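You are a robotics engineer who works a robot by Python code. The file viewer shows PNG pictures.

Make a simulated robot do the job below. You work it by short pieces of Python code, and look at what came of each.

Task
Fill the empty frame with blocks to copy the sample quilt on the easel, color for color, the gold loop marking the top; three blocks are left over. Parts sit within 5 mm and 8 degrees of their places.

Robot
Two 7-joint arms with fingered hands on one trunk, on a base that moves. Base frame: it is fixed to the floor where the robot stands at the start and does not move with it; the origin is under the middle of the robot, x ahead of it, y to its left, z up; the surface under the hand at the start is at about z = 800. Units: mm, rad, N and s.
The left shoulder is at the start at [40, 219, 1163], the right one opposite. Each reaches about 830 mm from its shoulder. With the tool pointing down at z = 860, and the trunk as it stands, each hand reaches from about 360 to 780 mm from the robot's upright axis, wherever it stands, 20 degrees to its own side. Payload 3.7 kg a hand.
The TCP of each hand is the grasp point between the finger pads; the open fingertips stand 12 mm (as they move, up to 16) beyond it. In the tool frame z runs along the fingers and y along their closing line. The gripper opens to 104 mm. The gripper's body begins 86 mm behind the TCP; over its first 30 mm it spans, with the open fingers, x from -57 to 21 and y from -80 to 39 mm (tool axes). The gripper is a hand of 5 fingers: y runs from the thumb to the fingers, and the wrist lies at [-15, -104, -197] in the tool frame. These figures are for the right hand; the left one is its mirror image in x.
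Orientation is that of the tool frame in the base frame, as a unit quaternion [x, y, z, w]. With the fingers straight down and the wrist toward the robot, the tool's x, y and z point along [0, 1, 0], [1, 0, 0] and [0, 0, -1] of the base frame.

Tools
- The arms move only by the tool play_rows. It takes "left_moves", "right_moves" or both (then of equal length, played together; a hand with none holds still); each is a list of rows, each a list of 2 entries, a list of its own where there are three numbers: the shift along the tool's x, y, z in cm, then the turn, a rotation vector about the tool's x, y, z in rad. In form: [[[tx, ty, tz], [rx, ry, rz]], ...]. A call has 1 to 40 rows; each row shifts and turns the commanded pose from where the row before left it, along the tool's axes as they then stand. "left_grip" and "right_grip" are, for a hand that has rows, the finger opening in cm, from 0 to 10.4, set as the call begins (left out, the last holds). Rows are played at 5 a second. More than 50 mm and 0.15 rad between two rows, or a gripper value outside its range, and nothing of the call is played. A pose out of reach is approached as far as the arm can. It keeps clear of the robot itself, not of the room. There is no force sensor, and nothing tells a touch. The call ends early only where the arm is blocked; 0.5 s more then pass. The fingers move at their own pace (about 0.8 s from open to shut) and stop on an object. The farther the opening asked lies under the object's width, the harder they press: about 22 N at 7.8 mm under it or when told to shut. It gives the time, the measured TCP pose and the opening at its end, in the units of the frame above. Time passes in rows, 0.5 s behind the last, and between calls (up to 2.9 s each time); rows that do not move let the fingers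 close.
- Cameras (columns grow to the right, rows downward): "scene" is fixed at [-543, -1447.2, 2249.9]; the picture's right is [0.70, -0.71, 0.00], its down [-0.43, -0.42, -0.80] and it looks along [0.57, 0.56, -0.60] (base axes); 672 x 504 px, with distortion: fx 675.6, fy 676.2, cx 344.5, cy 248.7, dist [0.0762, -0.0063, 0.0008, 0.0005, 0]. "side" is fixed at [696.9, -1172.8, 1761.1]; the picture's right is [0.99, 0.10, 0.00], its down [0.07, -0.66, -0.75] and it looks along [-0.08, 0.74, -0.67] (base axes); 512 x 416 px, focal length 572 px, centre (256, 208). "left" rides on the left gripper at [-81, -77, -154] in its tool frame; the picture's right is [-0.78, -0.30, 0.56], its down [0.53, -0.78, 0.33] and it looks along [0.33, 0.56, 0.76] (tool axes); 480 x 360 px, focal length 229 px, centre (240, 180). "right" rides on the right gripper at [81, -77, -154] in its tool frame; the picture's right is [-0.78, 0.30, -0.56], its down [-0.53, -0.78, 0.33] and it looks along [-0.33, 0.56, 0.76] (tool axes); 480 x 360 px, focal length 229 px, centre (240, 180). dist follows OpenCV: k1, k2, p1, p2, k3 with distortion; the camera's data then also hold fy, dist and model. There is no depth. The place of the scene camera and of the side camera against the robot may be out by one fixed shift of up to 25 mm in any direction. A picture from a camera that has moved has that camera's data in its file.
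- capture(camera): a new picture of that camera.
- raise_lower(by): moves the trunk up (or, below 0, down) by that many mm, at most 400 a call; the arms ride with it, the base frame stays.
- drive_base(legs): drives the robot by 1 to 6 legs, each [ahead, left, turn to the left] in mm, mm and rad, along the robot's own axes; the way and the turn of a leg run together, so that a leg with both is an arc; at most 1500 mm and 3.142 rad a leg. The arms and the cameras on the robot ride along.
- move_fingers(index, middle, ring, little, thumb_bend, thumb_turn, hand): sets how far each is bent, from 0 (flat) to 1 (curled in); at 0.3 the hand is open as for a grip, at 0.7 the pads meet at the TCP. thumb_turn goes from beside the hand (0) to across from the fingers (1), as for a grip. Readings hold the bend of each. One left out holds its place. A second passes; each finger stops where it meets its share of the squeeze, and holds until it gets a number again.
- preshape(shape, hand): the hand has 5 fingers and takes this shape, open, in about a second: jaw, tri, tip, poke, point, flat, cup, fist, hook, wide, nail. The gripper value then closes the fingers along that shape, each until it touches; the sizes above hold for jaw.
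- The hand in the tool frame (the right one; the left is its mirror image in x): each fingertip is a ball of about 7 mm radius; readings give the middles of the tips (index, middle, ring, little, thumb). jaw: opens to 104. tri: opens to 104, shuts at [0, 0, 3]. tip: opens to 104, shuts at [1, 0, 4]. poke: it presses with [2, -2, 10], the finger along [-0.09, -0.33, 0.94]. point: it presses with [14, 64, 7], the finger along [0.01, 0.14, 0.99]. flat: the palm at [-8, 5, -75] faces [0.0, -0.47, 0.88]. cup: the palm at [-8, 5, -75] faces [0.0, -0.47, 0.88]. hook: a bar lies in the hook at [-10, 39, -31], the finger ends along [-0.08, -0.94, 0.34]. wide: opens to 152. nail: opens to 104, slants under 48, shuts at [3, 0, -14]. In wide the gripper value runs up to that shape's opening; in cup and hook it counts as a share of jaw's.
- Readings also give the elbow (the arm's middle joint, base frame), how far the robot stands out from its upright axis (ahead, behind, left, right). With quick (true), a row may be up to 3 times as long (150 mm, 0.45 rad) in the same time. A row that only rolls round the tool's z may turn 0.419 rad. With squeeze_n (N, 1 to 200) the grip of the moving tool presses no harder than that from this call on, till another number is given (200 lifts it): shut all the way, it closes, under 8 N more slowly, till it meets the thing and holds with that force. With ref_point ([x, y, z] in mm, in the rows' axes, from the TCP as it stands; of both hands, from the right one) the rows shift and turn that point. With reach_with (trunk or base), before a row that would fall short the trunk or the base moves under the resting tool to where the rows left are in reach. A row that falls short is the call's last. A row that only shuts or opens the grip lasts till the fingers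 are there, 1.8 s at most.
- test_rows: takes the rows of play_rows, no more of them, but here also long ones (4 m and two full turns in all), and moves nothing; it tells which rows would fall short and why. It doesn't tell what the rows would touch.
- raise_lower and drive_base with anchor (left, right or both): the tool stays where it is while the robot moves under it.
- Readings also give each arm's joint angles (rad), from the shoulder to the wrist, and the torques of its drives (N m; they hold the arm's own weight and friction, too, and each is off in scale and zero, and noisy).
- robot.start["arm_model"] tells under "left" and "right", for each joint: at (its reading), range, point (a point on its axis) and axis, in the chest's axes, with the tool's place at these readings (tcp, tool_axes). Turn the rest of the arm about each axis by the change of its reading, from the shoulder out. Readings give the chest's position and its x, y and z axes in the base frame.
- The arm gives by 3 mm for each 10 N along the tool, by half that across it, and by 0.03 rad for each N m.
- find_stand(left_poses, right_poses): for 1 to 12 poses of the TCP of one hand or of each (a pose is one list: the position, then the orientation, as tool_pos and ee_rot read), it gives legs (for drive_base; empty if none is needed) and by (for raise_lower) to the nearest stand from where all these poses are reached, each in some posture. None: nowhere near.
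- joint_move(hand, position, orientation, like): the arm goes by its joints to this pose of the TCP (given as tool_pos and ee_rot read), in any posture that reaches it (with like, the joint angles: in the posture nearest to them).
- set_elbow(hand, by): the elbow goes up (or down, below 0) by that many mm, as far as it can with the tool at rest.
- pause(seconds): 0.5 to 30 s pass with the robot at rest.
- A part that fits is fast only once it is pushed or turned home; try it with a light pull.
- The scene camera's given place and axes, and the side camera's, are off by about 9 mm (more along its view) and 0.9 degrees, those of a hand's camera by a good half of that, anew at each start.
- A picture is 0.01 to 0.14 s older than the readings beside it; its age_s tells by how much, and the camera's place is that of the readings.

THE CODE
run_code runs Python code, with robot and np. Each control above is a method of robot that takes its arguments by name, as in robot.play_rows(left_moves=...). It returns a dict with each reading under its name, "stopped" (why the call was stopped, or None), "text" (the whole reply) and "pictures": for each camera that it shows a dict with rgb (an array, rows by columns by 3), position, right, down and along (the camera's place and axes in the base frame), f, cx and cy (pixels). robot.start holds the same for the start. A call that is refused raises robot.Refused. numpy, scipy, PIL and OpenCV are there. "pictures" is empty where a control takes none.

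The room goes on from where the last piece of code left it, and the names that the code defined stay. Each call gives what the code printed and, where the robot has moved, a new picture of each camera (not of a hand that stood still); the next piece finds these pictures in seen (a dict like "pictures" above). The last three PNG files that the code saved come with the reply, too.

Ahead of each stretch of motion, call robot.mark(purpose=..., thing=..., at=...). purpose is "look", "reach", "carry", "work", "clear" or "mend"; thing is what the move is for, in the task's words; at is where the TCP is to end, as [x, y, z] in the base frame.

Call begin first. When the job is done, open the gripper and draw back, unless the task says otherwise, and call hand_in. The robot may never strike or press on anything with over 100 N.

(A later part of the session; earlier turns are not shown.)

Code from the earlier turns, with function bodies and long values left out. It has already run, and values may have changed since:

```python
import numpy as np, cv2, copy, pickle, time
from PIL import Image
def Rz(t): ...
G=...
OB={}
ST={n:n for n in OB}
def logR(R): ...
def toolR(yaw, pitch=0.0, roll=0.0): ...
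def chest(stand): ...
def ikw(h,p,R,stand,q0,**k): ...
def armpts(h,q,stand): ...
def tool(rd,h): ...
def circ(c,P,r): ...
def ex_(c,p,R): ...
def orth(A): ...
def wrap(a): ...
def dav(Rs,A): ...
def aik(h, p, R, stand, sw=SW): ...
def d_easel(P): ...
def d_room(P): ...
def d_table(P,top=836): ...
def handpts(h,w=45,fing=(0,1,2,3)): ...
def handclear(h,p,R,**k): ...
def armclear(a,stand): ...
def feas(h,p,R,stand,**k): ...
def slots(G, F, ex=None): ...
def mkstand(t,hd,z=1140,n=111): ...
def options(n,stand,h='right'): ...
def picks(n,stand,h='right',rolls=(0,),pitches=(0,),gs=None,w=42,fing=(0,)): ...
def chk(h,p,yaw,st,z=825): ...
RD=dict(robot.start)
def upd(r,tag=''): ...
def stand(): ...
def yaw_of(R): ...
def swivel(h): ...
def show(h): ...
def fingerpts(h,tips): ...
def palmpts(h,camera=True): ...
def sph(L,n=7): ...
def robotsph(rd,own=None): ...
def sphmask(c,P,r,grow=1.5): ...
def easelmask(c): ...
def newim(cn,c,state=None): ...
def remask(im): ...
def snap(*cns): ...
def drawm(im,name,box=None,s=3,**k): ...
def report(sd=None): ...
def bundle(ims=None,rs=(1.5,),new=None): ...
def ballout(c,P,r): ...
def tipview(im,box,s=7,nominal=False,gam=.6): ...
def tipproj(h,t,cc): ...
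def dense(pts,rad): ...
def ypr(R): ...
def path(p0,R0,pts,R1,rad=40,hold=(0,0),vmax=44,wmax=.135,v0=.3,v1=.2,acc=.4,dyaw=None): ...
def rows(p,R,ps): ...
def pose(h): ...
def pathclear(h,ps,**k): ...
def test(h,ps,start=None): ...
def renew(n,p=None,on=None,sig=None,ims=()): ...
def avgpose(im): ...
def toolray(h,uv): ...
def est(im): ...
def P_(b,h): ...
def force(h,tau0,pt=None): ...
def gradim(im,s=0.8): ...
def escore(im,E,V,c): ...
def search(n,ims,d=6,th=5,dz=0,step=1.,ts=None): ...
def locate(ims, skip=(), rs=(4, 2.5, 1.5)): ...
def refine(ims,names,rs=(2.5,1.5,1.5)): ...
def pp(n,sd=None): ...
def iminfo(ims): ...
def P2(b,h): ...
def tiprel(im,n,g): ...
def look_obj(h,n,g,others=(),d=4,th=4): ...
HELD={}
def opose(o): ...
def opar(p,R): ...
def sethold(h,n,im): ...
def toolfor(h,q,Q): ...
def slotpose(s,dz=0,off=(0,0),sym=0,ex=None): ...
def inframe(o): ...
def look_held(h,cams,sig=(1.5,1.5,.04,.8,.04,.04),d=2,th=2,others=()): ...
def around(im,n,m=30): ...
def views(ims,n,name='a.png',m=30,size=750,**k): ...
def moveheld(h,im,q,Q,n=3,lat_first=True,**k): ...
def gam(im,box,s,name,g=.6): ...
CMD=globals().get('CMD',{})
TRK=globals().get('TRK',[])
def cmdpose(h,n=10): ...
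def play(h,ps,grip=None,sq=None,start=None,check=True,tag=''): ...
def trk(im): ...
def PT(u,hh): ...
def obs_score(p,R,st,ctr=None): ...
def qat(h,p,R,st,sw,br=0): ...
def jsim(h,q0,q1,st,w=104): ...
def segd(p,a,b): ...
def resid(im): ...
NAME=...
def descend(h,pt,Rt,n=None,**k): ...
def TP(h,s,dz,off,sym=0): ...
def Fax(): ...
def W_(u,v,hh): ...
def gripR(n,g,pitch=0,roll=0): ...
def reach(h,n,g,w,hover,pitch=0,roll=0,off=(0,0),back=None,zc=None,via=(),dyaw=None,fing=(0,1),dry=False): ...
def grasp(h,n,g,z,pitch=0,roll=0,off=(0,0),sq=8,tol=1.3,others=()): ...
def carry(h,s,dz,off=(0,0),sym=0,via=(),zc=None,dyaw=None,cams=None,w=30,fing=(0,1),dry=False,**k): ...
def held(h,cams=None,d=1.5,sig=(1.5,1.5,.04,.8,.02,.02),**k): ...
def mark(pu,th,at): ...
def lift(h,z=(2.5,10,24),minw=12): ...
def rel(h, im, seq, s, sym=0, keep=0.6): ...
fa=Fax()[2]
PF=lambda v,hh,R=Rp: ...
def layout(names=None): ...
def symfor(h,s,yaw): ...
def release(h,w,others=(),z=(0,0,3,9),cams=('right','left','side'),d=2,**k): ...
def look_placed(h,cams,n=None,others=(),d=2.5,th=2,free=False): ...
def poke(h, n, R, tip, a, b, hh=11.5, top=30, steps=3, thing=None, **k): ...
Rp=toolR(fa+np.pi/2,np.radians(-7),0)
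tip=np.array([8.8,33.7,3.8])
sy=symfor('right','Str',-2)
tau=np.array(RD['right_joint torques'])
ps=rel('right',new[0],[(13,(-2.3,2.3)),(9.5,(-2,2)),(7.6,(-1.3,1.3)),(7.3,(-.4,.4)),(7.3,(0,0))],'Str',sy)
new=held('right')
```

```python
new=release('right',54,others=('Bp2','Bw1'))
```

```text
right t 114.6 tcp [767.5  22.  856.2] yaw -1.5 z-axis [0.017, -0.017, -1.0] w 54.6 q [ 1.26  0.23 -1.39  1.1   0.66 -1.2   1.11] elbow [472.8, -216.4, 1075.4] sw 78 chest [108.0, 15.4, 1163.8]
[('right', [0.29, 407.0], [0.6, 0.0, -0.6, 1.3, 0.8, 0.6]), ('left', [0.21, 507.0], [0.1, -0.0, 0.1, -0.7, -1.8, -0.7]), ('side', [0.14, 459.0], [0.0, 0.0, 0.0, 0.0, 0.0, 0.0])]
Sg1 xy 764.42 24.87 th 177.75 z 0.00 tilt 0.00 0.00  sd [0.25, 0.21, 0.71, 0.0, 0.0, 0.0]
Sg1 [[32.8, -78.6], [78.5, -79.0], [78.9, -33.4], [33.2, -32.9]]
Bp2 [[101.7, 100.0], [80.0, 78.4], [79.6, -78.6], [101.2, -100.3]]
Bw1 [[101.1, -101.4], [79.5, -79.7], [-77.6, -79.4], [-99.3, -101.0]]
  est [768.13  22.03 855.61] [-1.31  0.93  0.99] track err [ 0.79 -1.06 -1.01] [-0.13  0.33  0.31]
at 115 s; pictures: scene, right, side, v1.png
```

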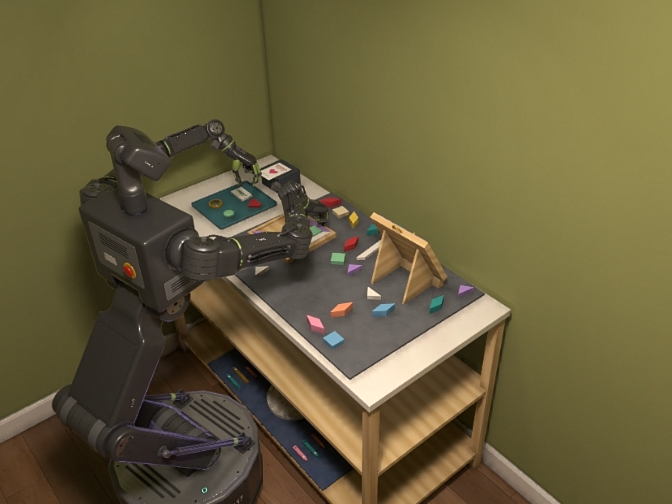

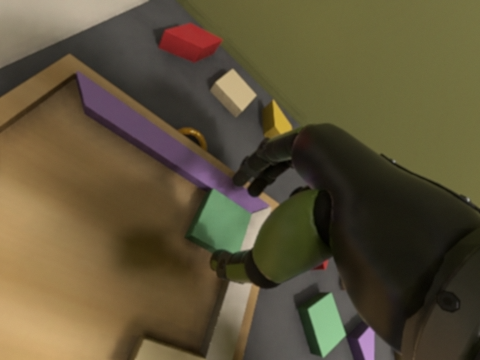

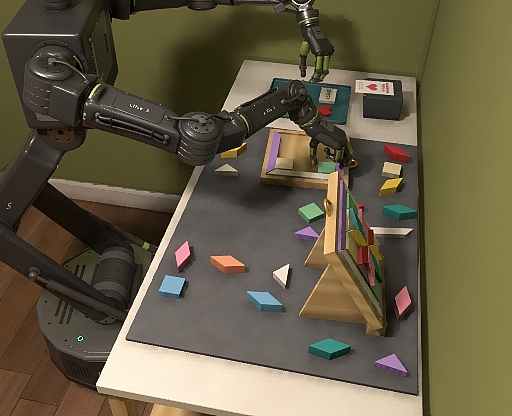

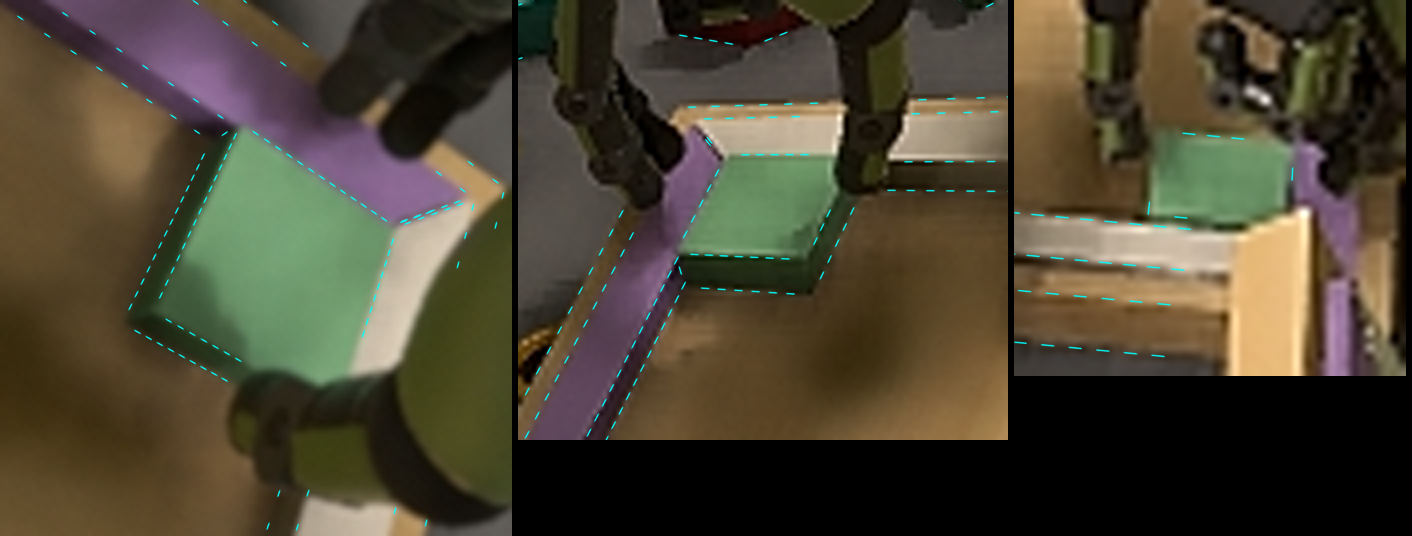

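```python
print(np.degrees(OB[ST['Tw1']]['p'][2]))
im=reach('right','Tw1',-90,44,36,pitch=1,roll=.3,off=(-5.0,0),via=[(670,-170,890)],zc=885)
views([im],'Tw1','v1.png',size=900,m=45)
```

```text
86.06687619160965
rows 14 clear (np.float64(12.0), 13)
right t 118.5 tcp [ 670.  -345.9  844.4] yaw -3.8 z-axis [0.014, -0.0, -1.0] w 43.8 q [ 1.06  1.26 -1.32  1.68  0.9  -0.83  0.84] elbow [305.1, -482.0, 1112.0] sw 94 chest [107.7, 13.9, 1164.0]
[[9.4, 29.3, 3.7], [-9.4, 29.0, 3.6], [-25.1, -7.8, -55.2], [-36.3, -7.3, -61.5], [0.6, -28.9, 2.7]]
[('right', [0.4, 262.0], [0.9, -0.3, -0.3, 2.5, -1.8, 0.7])]
Tw1 xy 674.23 -347.32 th 85.90 z -0.00 tilt -0.00 -0.00  sd [0.31, 0.35, 0.69, 0.0, 0.0, 0.0]
  moved [ 0.34  0.18 -0.16]
  est [ 670.94 -346.2   844.15] [-3.81  0.95  0.13] track err [ 2.04  0.96 -1.22] [0.17 0.04 0.13]
at 119 s; pictures: scene, right, side, v1.png
```

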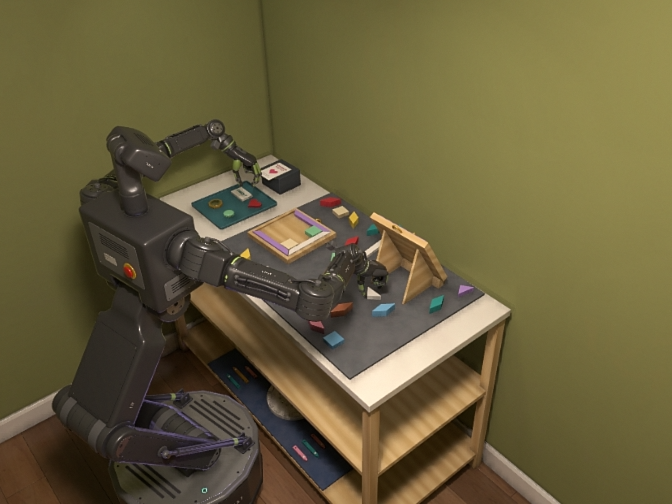

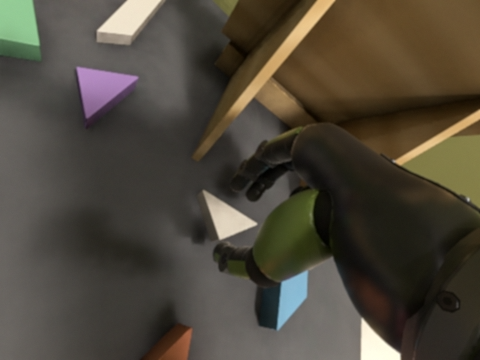

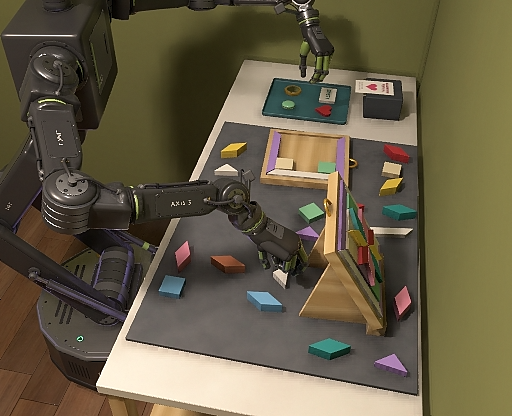

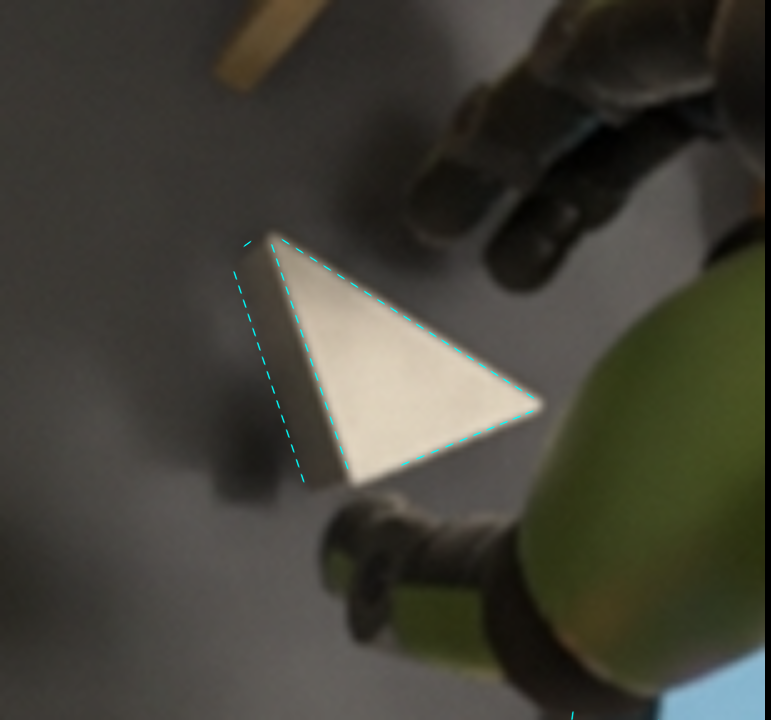

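```python
import inspect
for n in ST: pp(n)
print(G)
show('right');show('left'); print(RD['right_fingertips'])
new=snap('right','left','side','scene')
Image.fromarray(np.hstack([cv2.resize(i['c']['rgb'],None,fx=1.9,fy=1.9,interpolation=cv2.INTER_CUBIC) for i in new[:2]])).save('a.png')
Image.fromarray(cv2.resize(new[2]['c']['rgb'],None,fx=2.5,fy=2.5,interpolation=cv2.INTER_CUBIC)).save('b.png')
Image.fromarray(cv2.resize(new[3]['c']['rgb'],None,fx=2,fy=2,interpolation=cv2.INTER_CUBIC)).save('c.png')
```

```text
Sg1 xy 764.42 24.87 th 177.75 z 0.00 tilt 0.00 0.00
Sb xy 442.03 -405.91 th 174.11 z -0.00 tilt 0.00 -0.00
Sc1 xy 651.78 28.16 th 178.40 z 0.00 tilt 0.00 0.00
Dp1 xy 447.91 -320.89 th 86.68 z 0.00 tilt 0.00 -0.00
Do xy 550.20 -331.74 th 166.97 z 0.00 tilt 0.00 -0.00
Db xy 640.83 -426.83 th 160.01 z 0.00 tilt 0.00 0.00
Tw1 xy 674.23 -347.32 th 85.90 z -0.00 tilt -0.00 -0.00
Bp1 xy 620.19 86.42 th -91.68 z 0.00 tilt 0.00 0.00
Bw1 xy 708.48 -7.86 th -1.84 z 0.00 tilt 0.00 0.00
Dt1 xy 777.17 -528.95 th -174.23 z -0.00 tilt 0.00 -0.00
Tp1 xy 895.37 -547.91 th -15.35 z -0.00 tilt -0.00 -0.00
Dp2 xy 926.97 -398.76 th 76.58 z 0.00 tilt 0.00 0.00
Sg2 xy 729.89 -135.17 th -142.03 z 0.00 tilt 0.00 -0.00
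Tp2 xy 724.96 -212.13 th -7.46 z 0.00 tilt 0.00 0.00
Dt2 xy 944.93 -111.61 th 174.08 z -0.00 tilt 0.00 -0.00
Dy2 xy 932.22 -13.98 th -138.48 z 0.00 tilt -0.00 -0.00
Sc2 xy 939.55 62.10 th 167.98 z 0.00 tilt 0.00 -0.00
Dr2 xy 955.78 134.43 th 142.28 z -0.00 tilt 0.00 -0.00
Dy1 xy 506.88 95.16 th -143.33 z -0.00 tilt -0.00 -0.00
Bp2 xy 800.86 79.63 th 88.13 z -0.00 tilt 0.00 0.00
Tw2 xy 498.40 6.57 th 4.34 z -0.00 tilt 0.00 -0.00
Bw2 xy 876.14 -182.77 th -176.12 z 0.00 tilt -0.00 -0.00
Dr1 xy 818.54 -112.24 th -175.02 z 0.00 tilt 0.00 0.00
F xy 710.26 82.50 th -1.72 z 0.00 tilt 0.00 -0.00
{'zt': np.float64(809.3648968445775), 'ad': np.float64(45.18204427086481), 'as': np.float64(45.65816608008767), 'at': np.float64(45.242112257991856), 'L': np.float64(200.34995556226878), 'W': np.float64(21.6595925432934), 'Fo': np.float64(227.44777163762026), 'Fi': np.float64(203.12672323239113), 'Mx': np.float64(569.4489004180832), 'My': np.float64(800.7721119102843), 'hd': np.float64(23.439971302268553), 'hs': np.float64(15.112650862381805), 'ht': np.float64(15.711319728482781), 'hb': np.float64(11.342158531047472), 'hF': np.float64(21.632034365893016), 'hM': np.float64(0.0), 'hf': np.float64(15.121137841359904), 'fl': np.float64(-3.417313139349716e-07), 'fr': np.float64(-1.8108042161070755e-07)}
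right t 118.5 tcp [ 670.  -345.9  844.4] yaw -3.8 z-axis [0.014, -0.0, -1.0] w 43.8 q [ 1.06  1.26 -1.32  1.68  0.9  -0.83  0.84] elbow [305.1, -482.0, 1112.0] sw 94 chest [107.7, 13.9, 1164.0]
left t 118.5 tcp [699.5 304.5 946.5] yaw -45.0 z-axis [-0.144, -0.146, -0.979] w 29.5 q [ 1.4   0.6  -1.26  0.85  1.89 -1.25 -0.68] elbow [367.1, 429.2, 1123.2] sw 76 chest [107.7, 13.9, 1164.0]
[[9.4, 29.3, 3.7], [-9.4, 29.0, 3.6], [-25.1, -7.8, -55.2], [-36.3, -7.3, -61.5], [0.6, -28.9, 2.7]]
at 119 s; pictures: a.png, b.png, c.png
```

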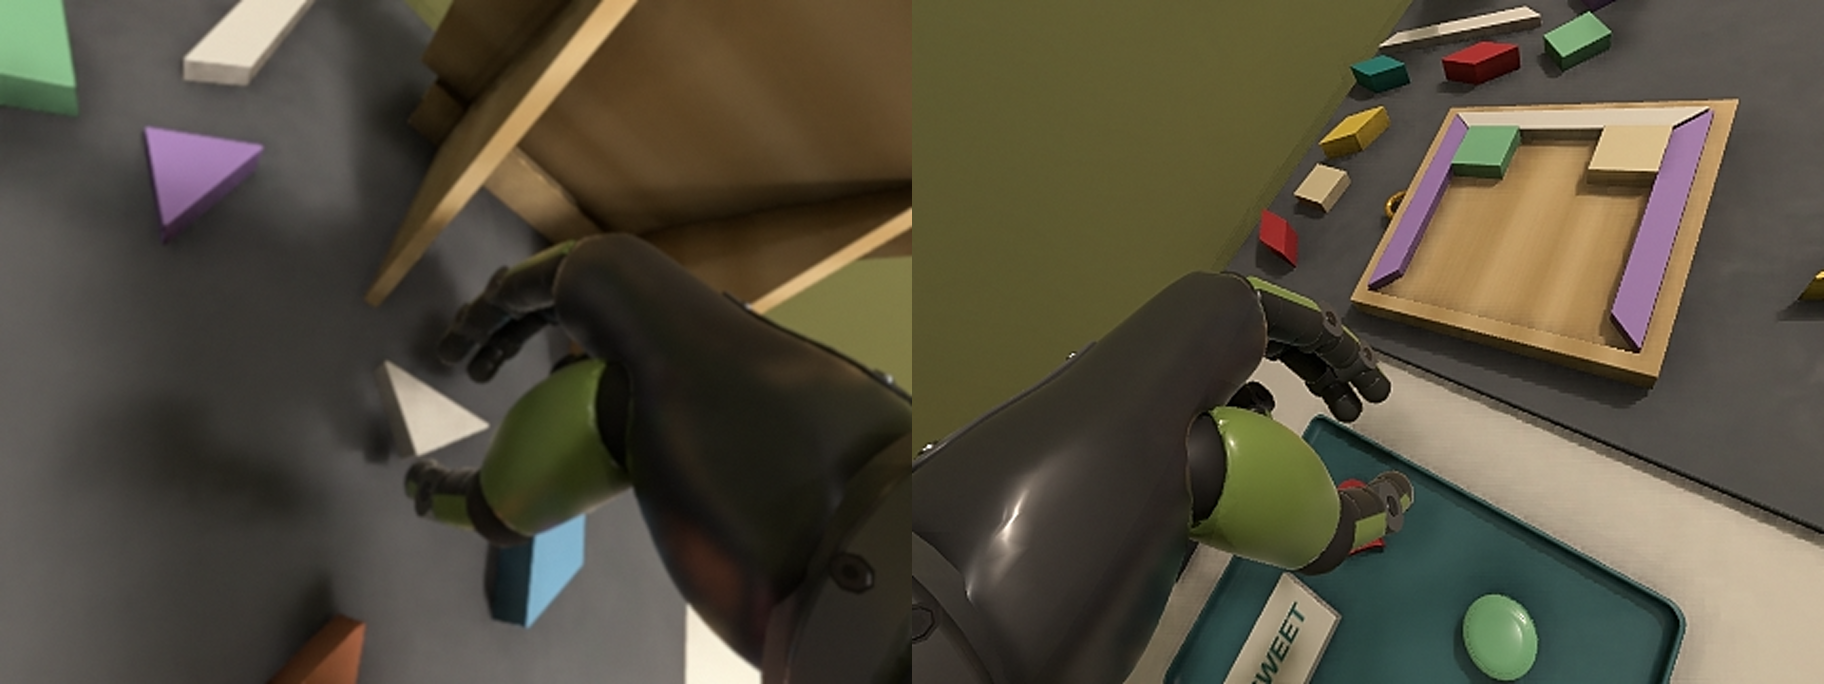

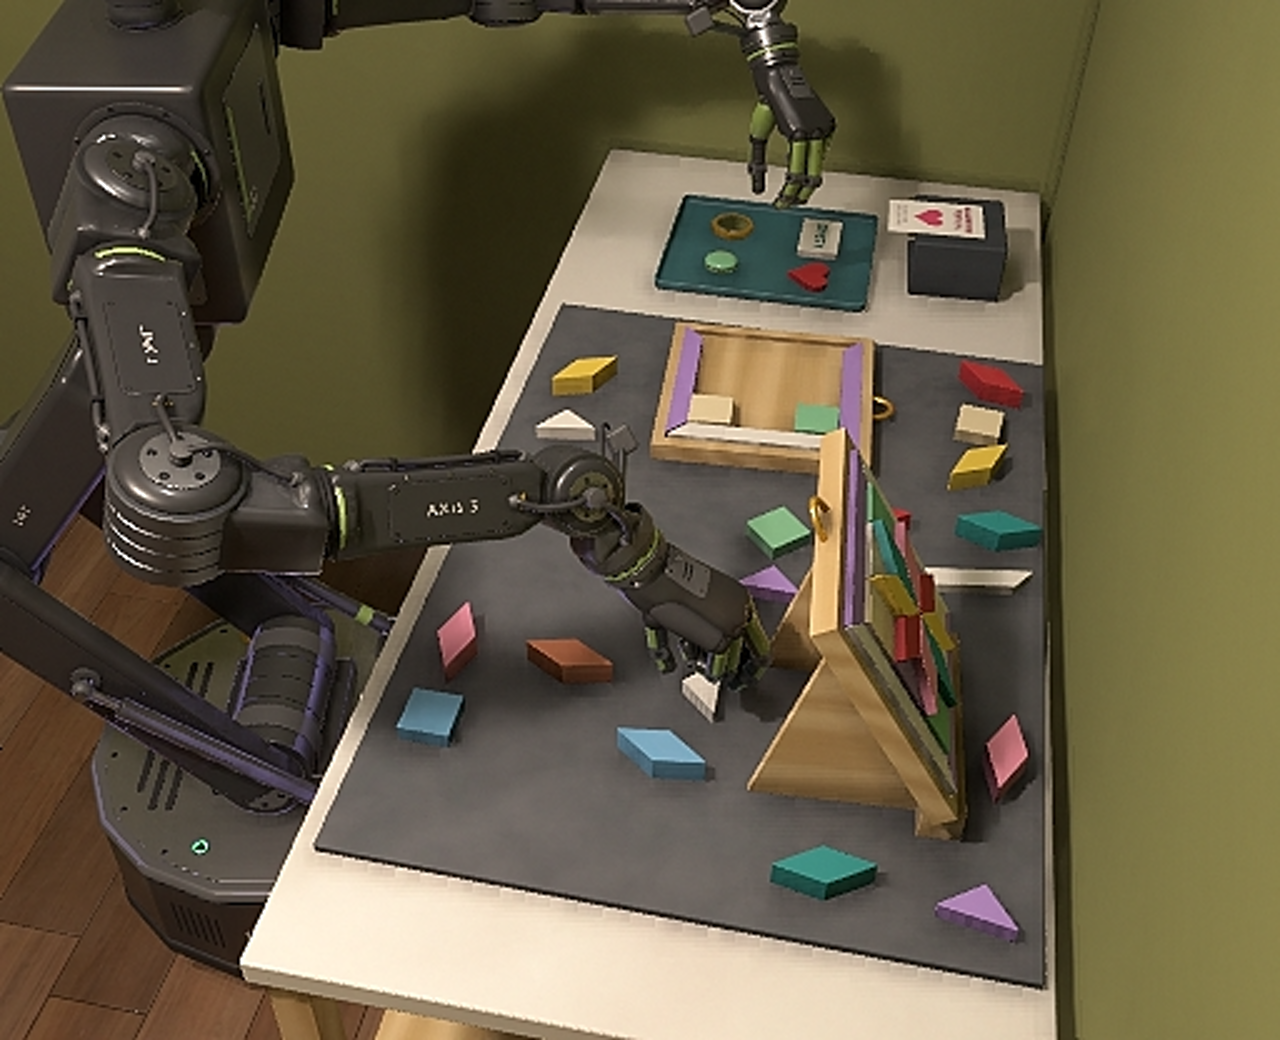

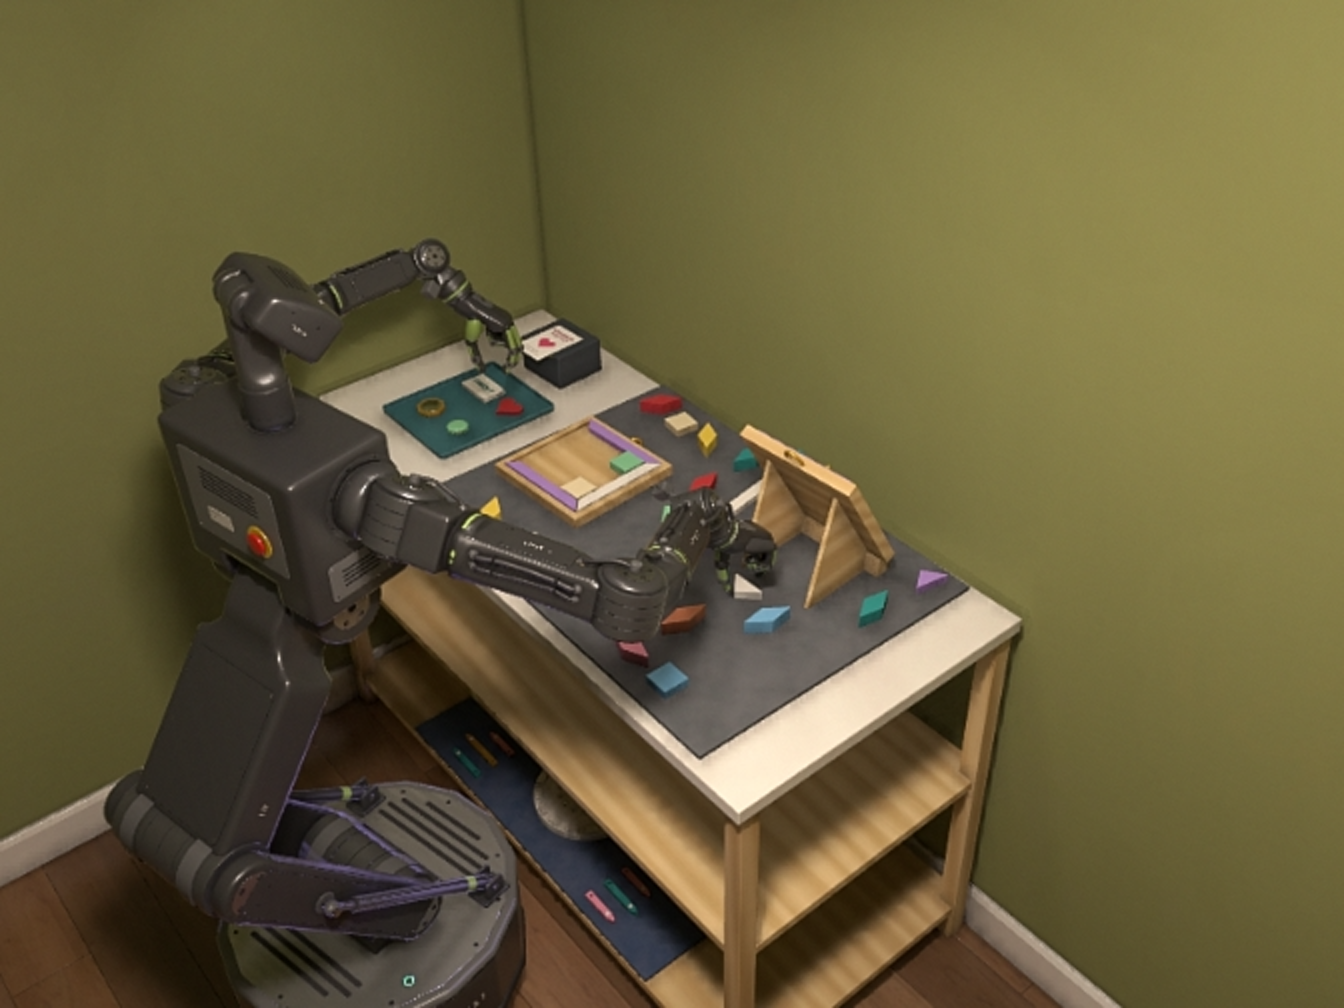

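```python
def grasp(h,n,g,z,pitch=0,roll=0,off=(0,0),sq=8,tol=1.3,ltol=2.5,others=(),close=True):
    o=OB[ST[n]]['p']; R=gripR(n,g,pitch,roll); c=np.r_[o[:2],G['zt']+z]+Rz(o[2]+np.radians(g))@np.r_[off,0]
    tau=np.array(RD[h+'_joint torques']); descend(h,c,R)
    im=look_obj(h,n,g,d=1,th=1); trk(im); o=OB[ST[n]]['p']; c=np.r_[o[:2],G['zt']+z]+Rz(o[2]+np.radians(g))@np.r_[off,0]
    e=est(im)[0]-c; print('  force',force(h,tau)[0])
    el=e@Rz(o[2]+np.radians(g))
    if abs(e[2])>tol or abs(el[1])>ltol:
        p0,R0=CMD[h]; q=p0-e*.8; play(h,[(q,R0),(q,R0)]); im=look_obj(h,n,g,d=1,th=1); trk(im)
    if not close: return im
    return shut(h,n,g,sq,others)
def shut(h,n,g,sq,others=()):
    play(h,[CMD[h]],grip=0,sq=sq); show(h); print(RD[h+'_fingertips'])
    im=look_obj(h,n,g,others,d=4,th=3 if n[0]=='B' else 8); sethold(h,n,im); print('  in hand',HELD[h]['t']); return im
print(TRK[-3:])
im=grasp('right','Tw1',-90,15.0,pitch=1,roll=.3,off=(-5,-.5),sq=6,ltol=1.4)
views([im],'Tw1','v1.png')
```

```text
[('right', 112.8, array([767.34,  23.1 , 847.62]), array([ 0.05,  0.89, -0.96]), array([-0.08,  0.31,  0.37])), ('right', 114.6, array([767.34,  23.1 , 856.62]), array([ 0.79, -1.06, -1.01]), array([-0.13,  0.33,  0.31])), ('right', 118.5, array([ 668.89, -347.16,  845.36]), array([ 2.04,  0.96, -1.22]), array([0.17, 0.04, 0.13]))]
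[('right', [0.46, 288.0], [1.0, -0.5, -0.9, 2.2, -1.5, -0.3])]
Tw1 xy 674.23 -347.50 th 85.85 z -0.00 tilt -0.00 -0.00  sd [0.29, 0.3, 0.65, 0.0, 0.0, 0.0]
est [ 670.43 -347.85  823.67] [-3.82  0.89  0.03] tips (along pinch, left, up) [[25.5, 8.9, 11.1], [25.3, -9.9, 11.2], [-32.6, -0.2, 11.2]]
  est [ 670.43 -347.85  823.67] [-3.82  0.89  0.03] track err [ 1.22 -0.39 -0.69] [0.28 0.09 0.28]
  force [ 0.01 -0.14 -0.21]
right t 121.1 tcp [ 669.4 -347.6  824.7] yaw -4.0 z-axis [0.017, -0.003, -1.0] w 28.8 q [ 1.02  1.25 -1.33  1.66  0.86 -0.79  0.86] elbow [307.0, -479.1, 1105.0] sw 96 chest [107.6, 13.8, 1164.0]
[[8.6, 20.1, 3.9], [-9.1, 19.6, 4.3], [-24.3, -7.3, -59.3], [-36.1, -6.3, -66.2], [-0.1, -22.7, 1.6]]
[('right', [0.48, 285.0], [1.0, -0.6, -0.9, 2.3, -1.6, -0.1])]
Tw1 xy 673.39 -347.26 th 84.87 z -0.00 tilt -0.00 -0.00  sd [0.3, 0.36, 0.68, 0.0, 0.0, 0.0]
est [ 670.43 -348.17  823.77] [-3.82  0.91  0.03] tips (along pinch, left, up) [[17.1, 7.9, 10.8], [17.0, -9.8, 10.4], [-25.5, -1.8, 12.4]]
  in hand [ 1.12  2.66 14.44]
at 121 s; pictures: scene, right, side, v1.png
```

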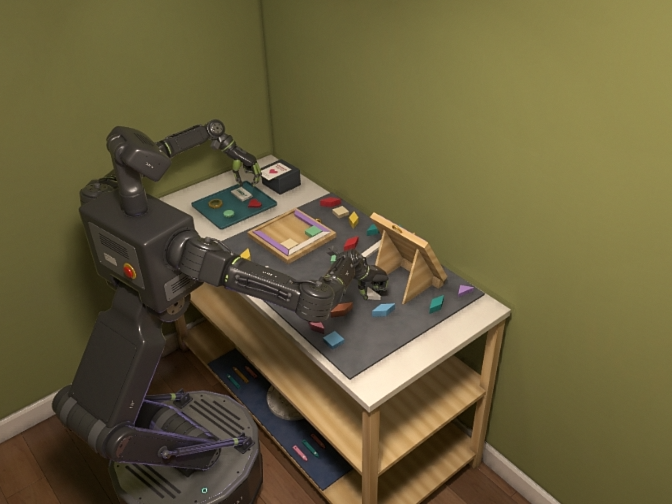

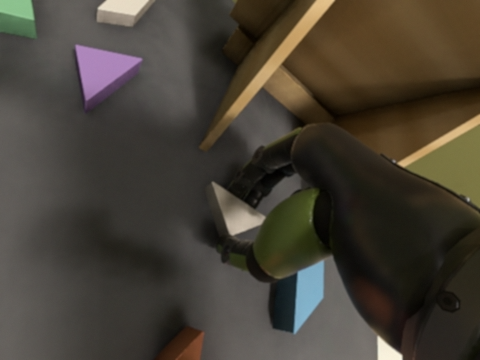

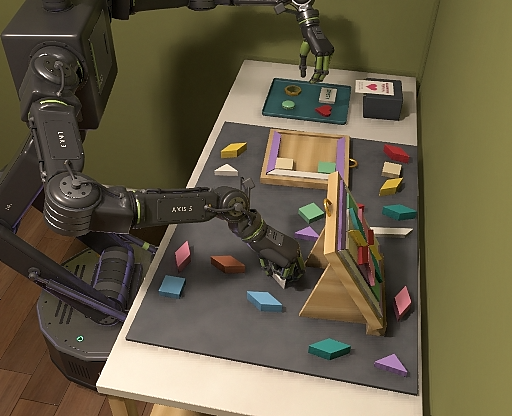

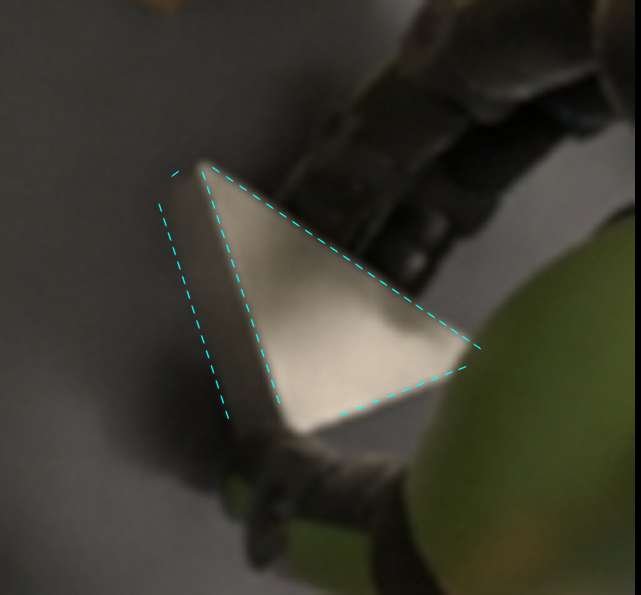

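```python
lift('right',minw=22)
ps=carry('right','Ttop',20,off=(-3,2),via=[(660,-170)],dry=True)
new=carry('right','Ttop',20,off=(-3,2),via=[(660,-170)])
```

```text
width 28.6 [[8.6, 20.1, 3.9], [-9.1, 19.6, 4.3]] [0.3, -22.9, 3.0]
rows 15 clear (np.float64(16.3), 0) 36 to [772.94  81.44 858.89] [-0.41  0.91  0.03]
every row is in reach
right fingertips at the last pose, as now bent (base frame): [[794.0, 91.0, 855.0], [794.0, 73.0, 855.0], [769.0, 58.0, 924.0], [768.0, 46.0, 929.0], [751.0, 83.0, 855.0]]
rows 15 clear (np.float64(16.3), 0) 36 to [772.94  81.44 858.89] [-0.41  0.91  0.03]
right t 126.1 tcp [773.2  82.1 860.3] yaw -0.3 z-axis [0.011, -0.003, -1.0] w 28.6 q [ 1.28  0.04 -1.37  0.88  0.66 -1.16  1.07] elbow [472.6, -157.9, 1076.6] sw 74 chest [108.6, 16.1, 1162.3]
[[8.6, 20.1, 3.9], [-8.5, 19.4, 4.0], [-25.2, -4.1, -66.2], [-36.4, -5.8, -71.1], [0.3, -22.9, 3.0]]
[('right', [0.28, 301.0], [2.2, -0.4, -0.3, 1.4, -0.7, -0.3]), ('left', [0.21, 454.0], [0.7, 1.4, 0.4, 0.5, -1.0, -0.6]), ('side', [0.15, 475.0], [0.0, 0.0, 0.0, 0.0, 0.0, 0.0])]
Tw1 xy 775.49 84.06 th 88.86 z 844.37 tilt -0.76 -0.42  sd [0.39, 0.45, 0.75, 0.52, 0.87, 0.92]
  vs predicted [-2.7   1.32  0.35 -1.21 -0.53 -0.62]
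  est [775.35  81.69 859.97] [-0.18  0.71  0.25] track err [2.41 0.25 1.09] [-0.22  0.2   0.23]
  in hand [ 2.44 -0.07 15.6 ]
  bottom [[75.5, 35.6, 19.5], [43.8, 3.3, 19.7], [76.1, -28.4, 20.4]]
at 126 s; pictures: scene, right, side, v1.png
```

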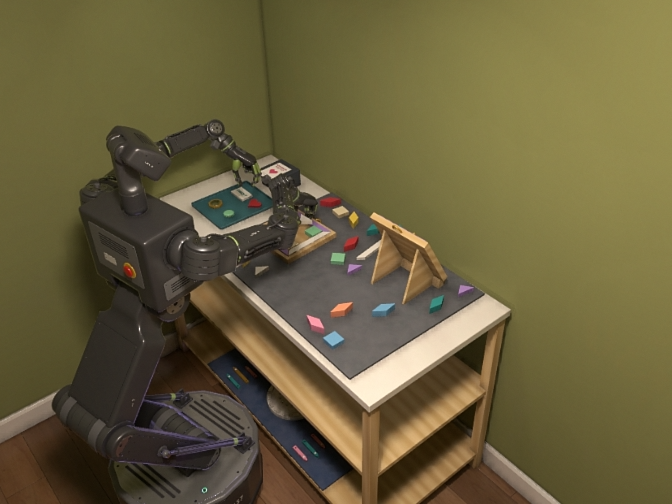

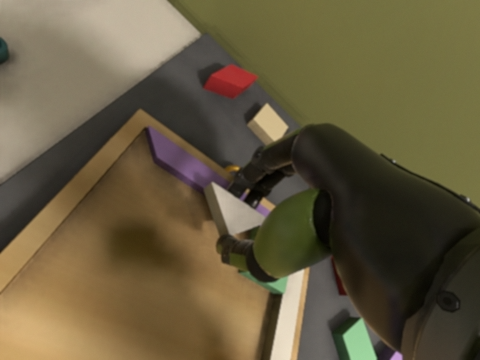

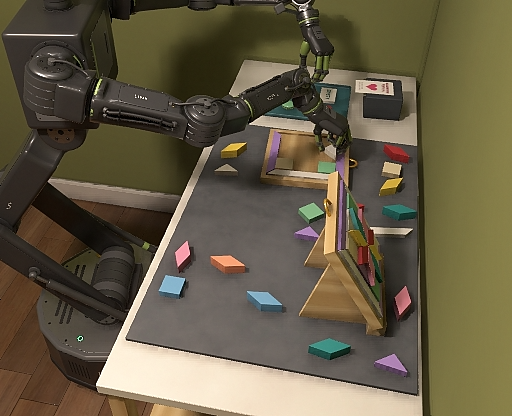

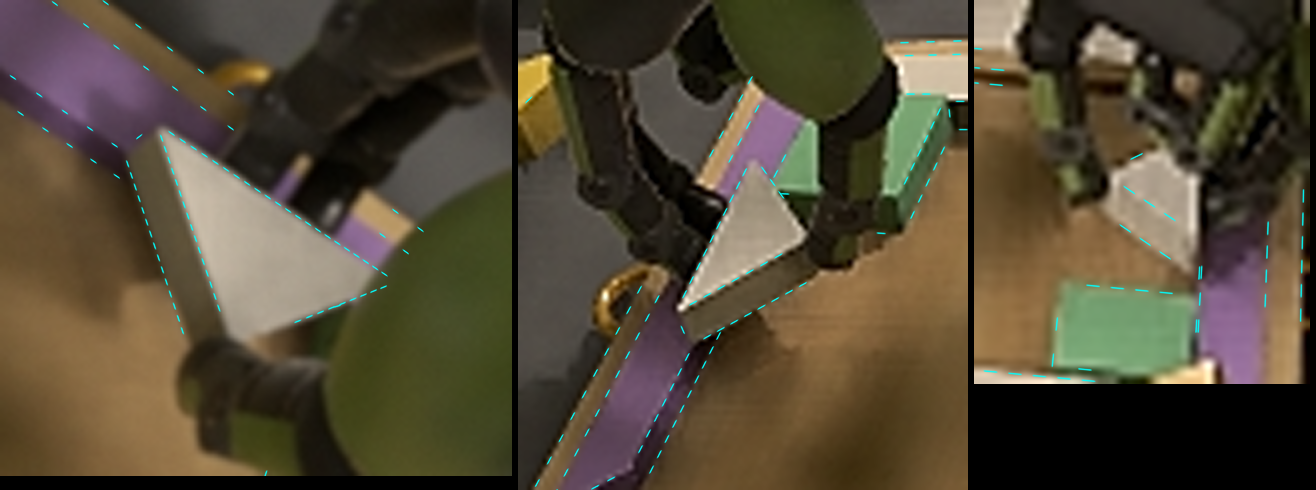

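```python
layout(['Bp2','Sg1'])
ps=rel('right',new[0],[(15.5,(-1.8,1.6)),(11,(-1.2,1.0)),(8.3,(-.5,.4)),(7.6,(-.1,.2))],'Ttop',keep=.8)
tau=np.array(RD['right_joint torques'])
play('right',ps); print(force('right',tau)[0]); new=held('right')
```

```text
Bp2 [[101.7, 100.0], [80.0, 78.4], [79.6, -78.6], [101.2, -100.3]]
Sg1 [[32.8, -78.6], [78.5, -79.0], [78.9, -33.4], [33.2, -32.9]]
[-0.05 -0.18  1.12]
[('right', [0.3, 293.0], [1.6, -1.0, -1.5, 0.8, -0.3, 0.5]), ('left', [0.19, 457.0], [0.6, 1.3, 0.3, 0.4, -1.0, -0.3]), ('side', [0.16, 468.0], [0.0, 0.0, 0.0, 0.0, 0.0, 0.0])]
Tw1 xy 779.50 80.35 th 87.97 z 832.24 tilt -0.32 -0.24  sd [0.38, 0.45, 0.74, 0.51, 0.88, 0.93]
  vs predicted [ 1.03  0.76 -0.14  0.38 -0.22 -0.19]
  est [778.37  77.02 847.44] [-0.93  0.34 -0.42] track err [ 1.67 -0.85  0.65] [-0.32  0.15  0.07]
  in hand [ 3.24  0.98 15.23]
  bottom [[80.1, 31.9, 7.6], [47.9, 0.0, 7.7], [79.8, -32.1, 8.0]]
at 127 s; pictures: scene, right, side, v1.png
```

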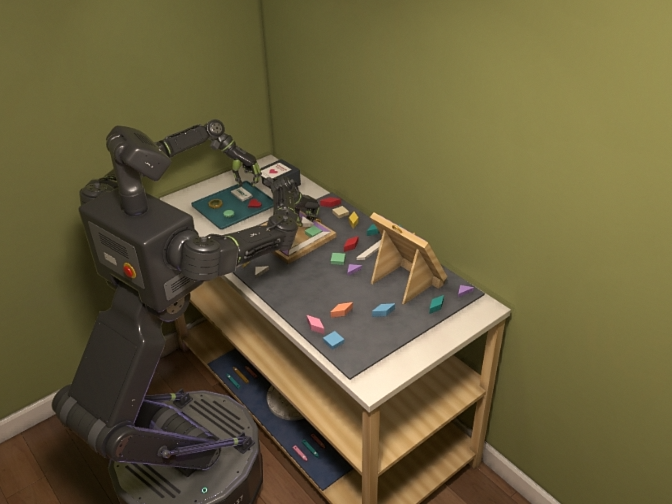

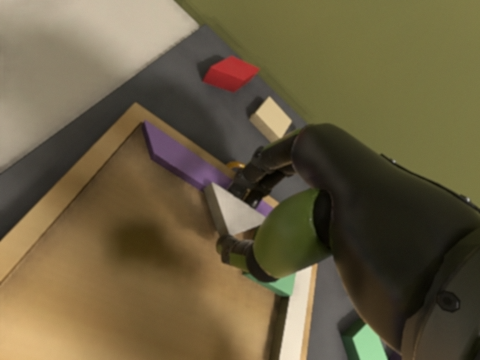

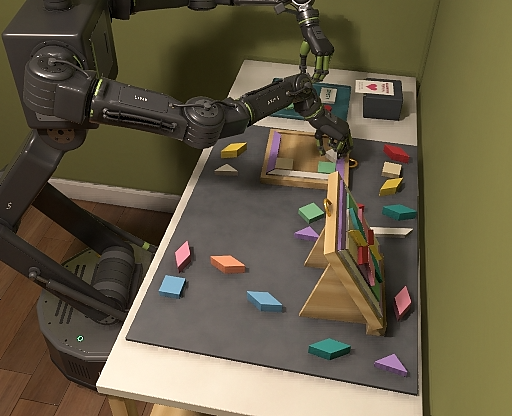

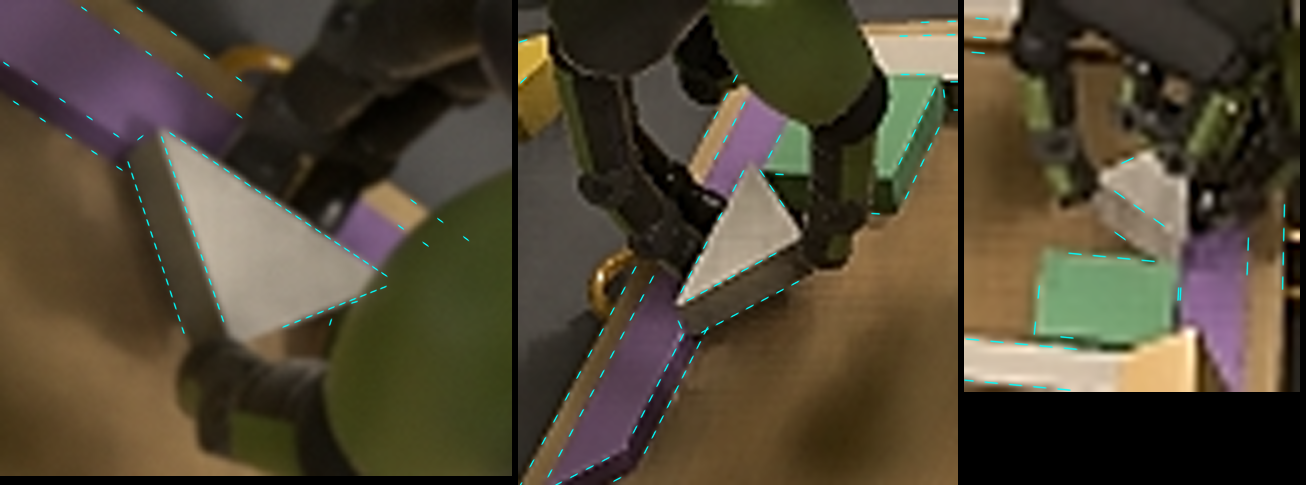

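```python
new=release('right',44,others=('Sg1',))
```

```text
right t 129.0 tcp [775.7  79.2 857.6] yaw -1.1 z-axis [0.006, 0.008, -1.0] w 44.2 q [ 1.28  0.04 -1.36  0.85  0.66 -1.15  1.06] elbow [472.4, -156.1, 1075.7] sw 74 chest [108.5, 16.1, 1162.3]
[('right', [0.24, 274.0], [0.6, -1.1, -0.5, -0.0, 0.1, 0.0]), ('left', [0.18, 460.0], [0.6, 1.3, 0.4, 0.5, -1.0, -0.3]), ('side', [0.15, 476.0], [0.0, 0.0, 0.0, 0.0, 0.0, 0.0])]
Tw1 xy 777.48 81.68 th 88.53 z 0.00 tilt -0.00 -0.00  sd [0.2, 0.26, 0.52, 0.0, 0.0, 0.0]
Tw1 [[77.7, 33.2], [45.9, 1.1], [78.0, -30.7]]
Sg1 [[32.9, -78.4], [78.5, -78.8], [78.8, -33.1], [33.2, -32.8]]
  est [776.26  78.14 857.12] [-0.94  0.31 -0.51] track err [-0.44  0.28  1.33] [-0.23  0.17  0.05]
at 129 s; pictures: scene, right, side, v1.png
```

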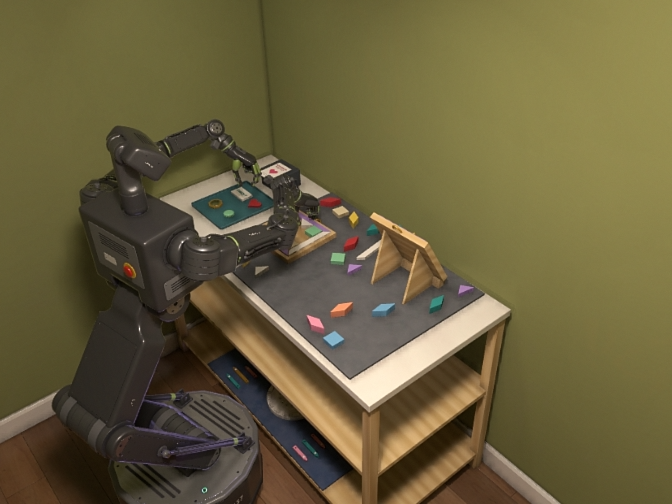

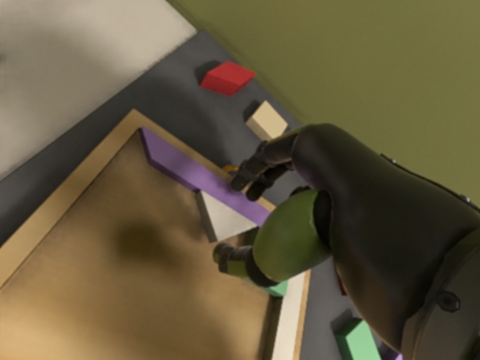

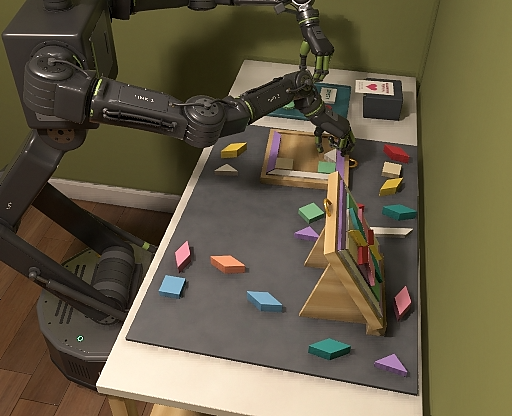

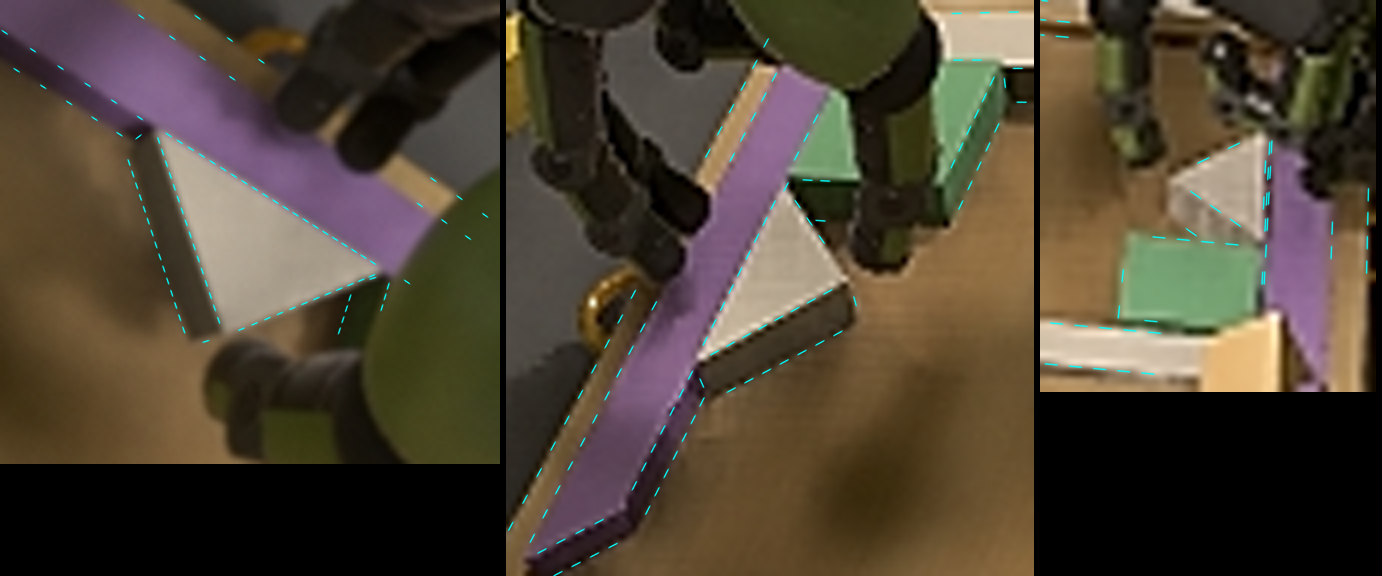

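```python
tip=np.array(RD['right_fingertips'][4]); R=toolR(Fax()[2],np.radians(10),0)
poke('right','Tw1',R,tip,(36,1.8),(42.2,.3),hh=13.2,top=28)
new=look_placed('right',('right','left','side'),n='Tw1',others=('Sg1',)); trk(new[0]); views(new,'Tw1','v1.png',size=580)
p_,R_=est(new[0]); print('thumb',(p_+R_@np.array(RD['right_fingertips'][4])-Fax()[0])@Fax()[1])
```

```text
right t 130.9 tcp [782.6  81.7 846.6] yaw -1.5 z-axis [0.17, -0.004, -0.985] w 44.5 q [ 1.25  0.07 -1.45  0.96  0.48 -1.11  1.27] elbow [471.2, -165.8, 1063.9] sw 78 chest [108.3, 16.1, 1161.9]
  force [-2.1  -0.19  1.9 ]
[('right', [0.26, 255.0], [1.4, 0.3, -1.1, 1.0, -0.1, 0.1]), ('left', [0.2, 392.0], [0.6, 1.3, 0.3, 0.3, -1.0, -0.3]), ('side', [0.16, 466.0], [0.0, 0.0, 0.0, 0.0, 0.0, 0.0])]
Tw1 xy 779.40 81.06 th 88.05 z 0.00 tilt -0.00 -0.00  sd [0.23, 0.36, 0.63, 0.0, 0.0, 0.0]
Tw1 [[79.9, 32.6], [47.8, 0.7], [79.7, -31.4]]
Sg1 [[32.5, -78.4], [78.2, -79.2], [78.9, -33.6], [33.3, -32.8]]
  est [784.01  81.99 845.49] [-1.59  9.73 -0.09] track err [ 2.34  0.74 -0.39] [0.1  0.26 0.14]
thumb [44.48  1.05 12.94]
at 131 s; pictures: scene, right, side, v1.png
```

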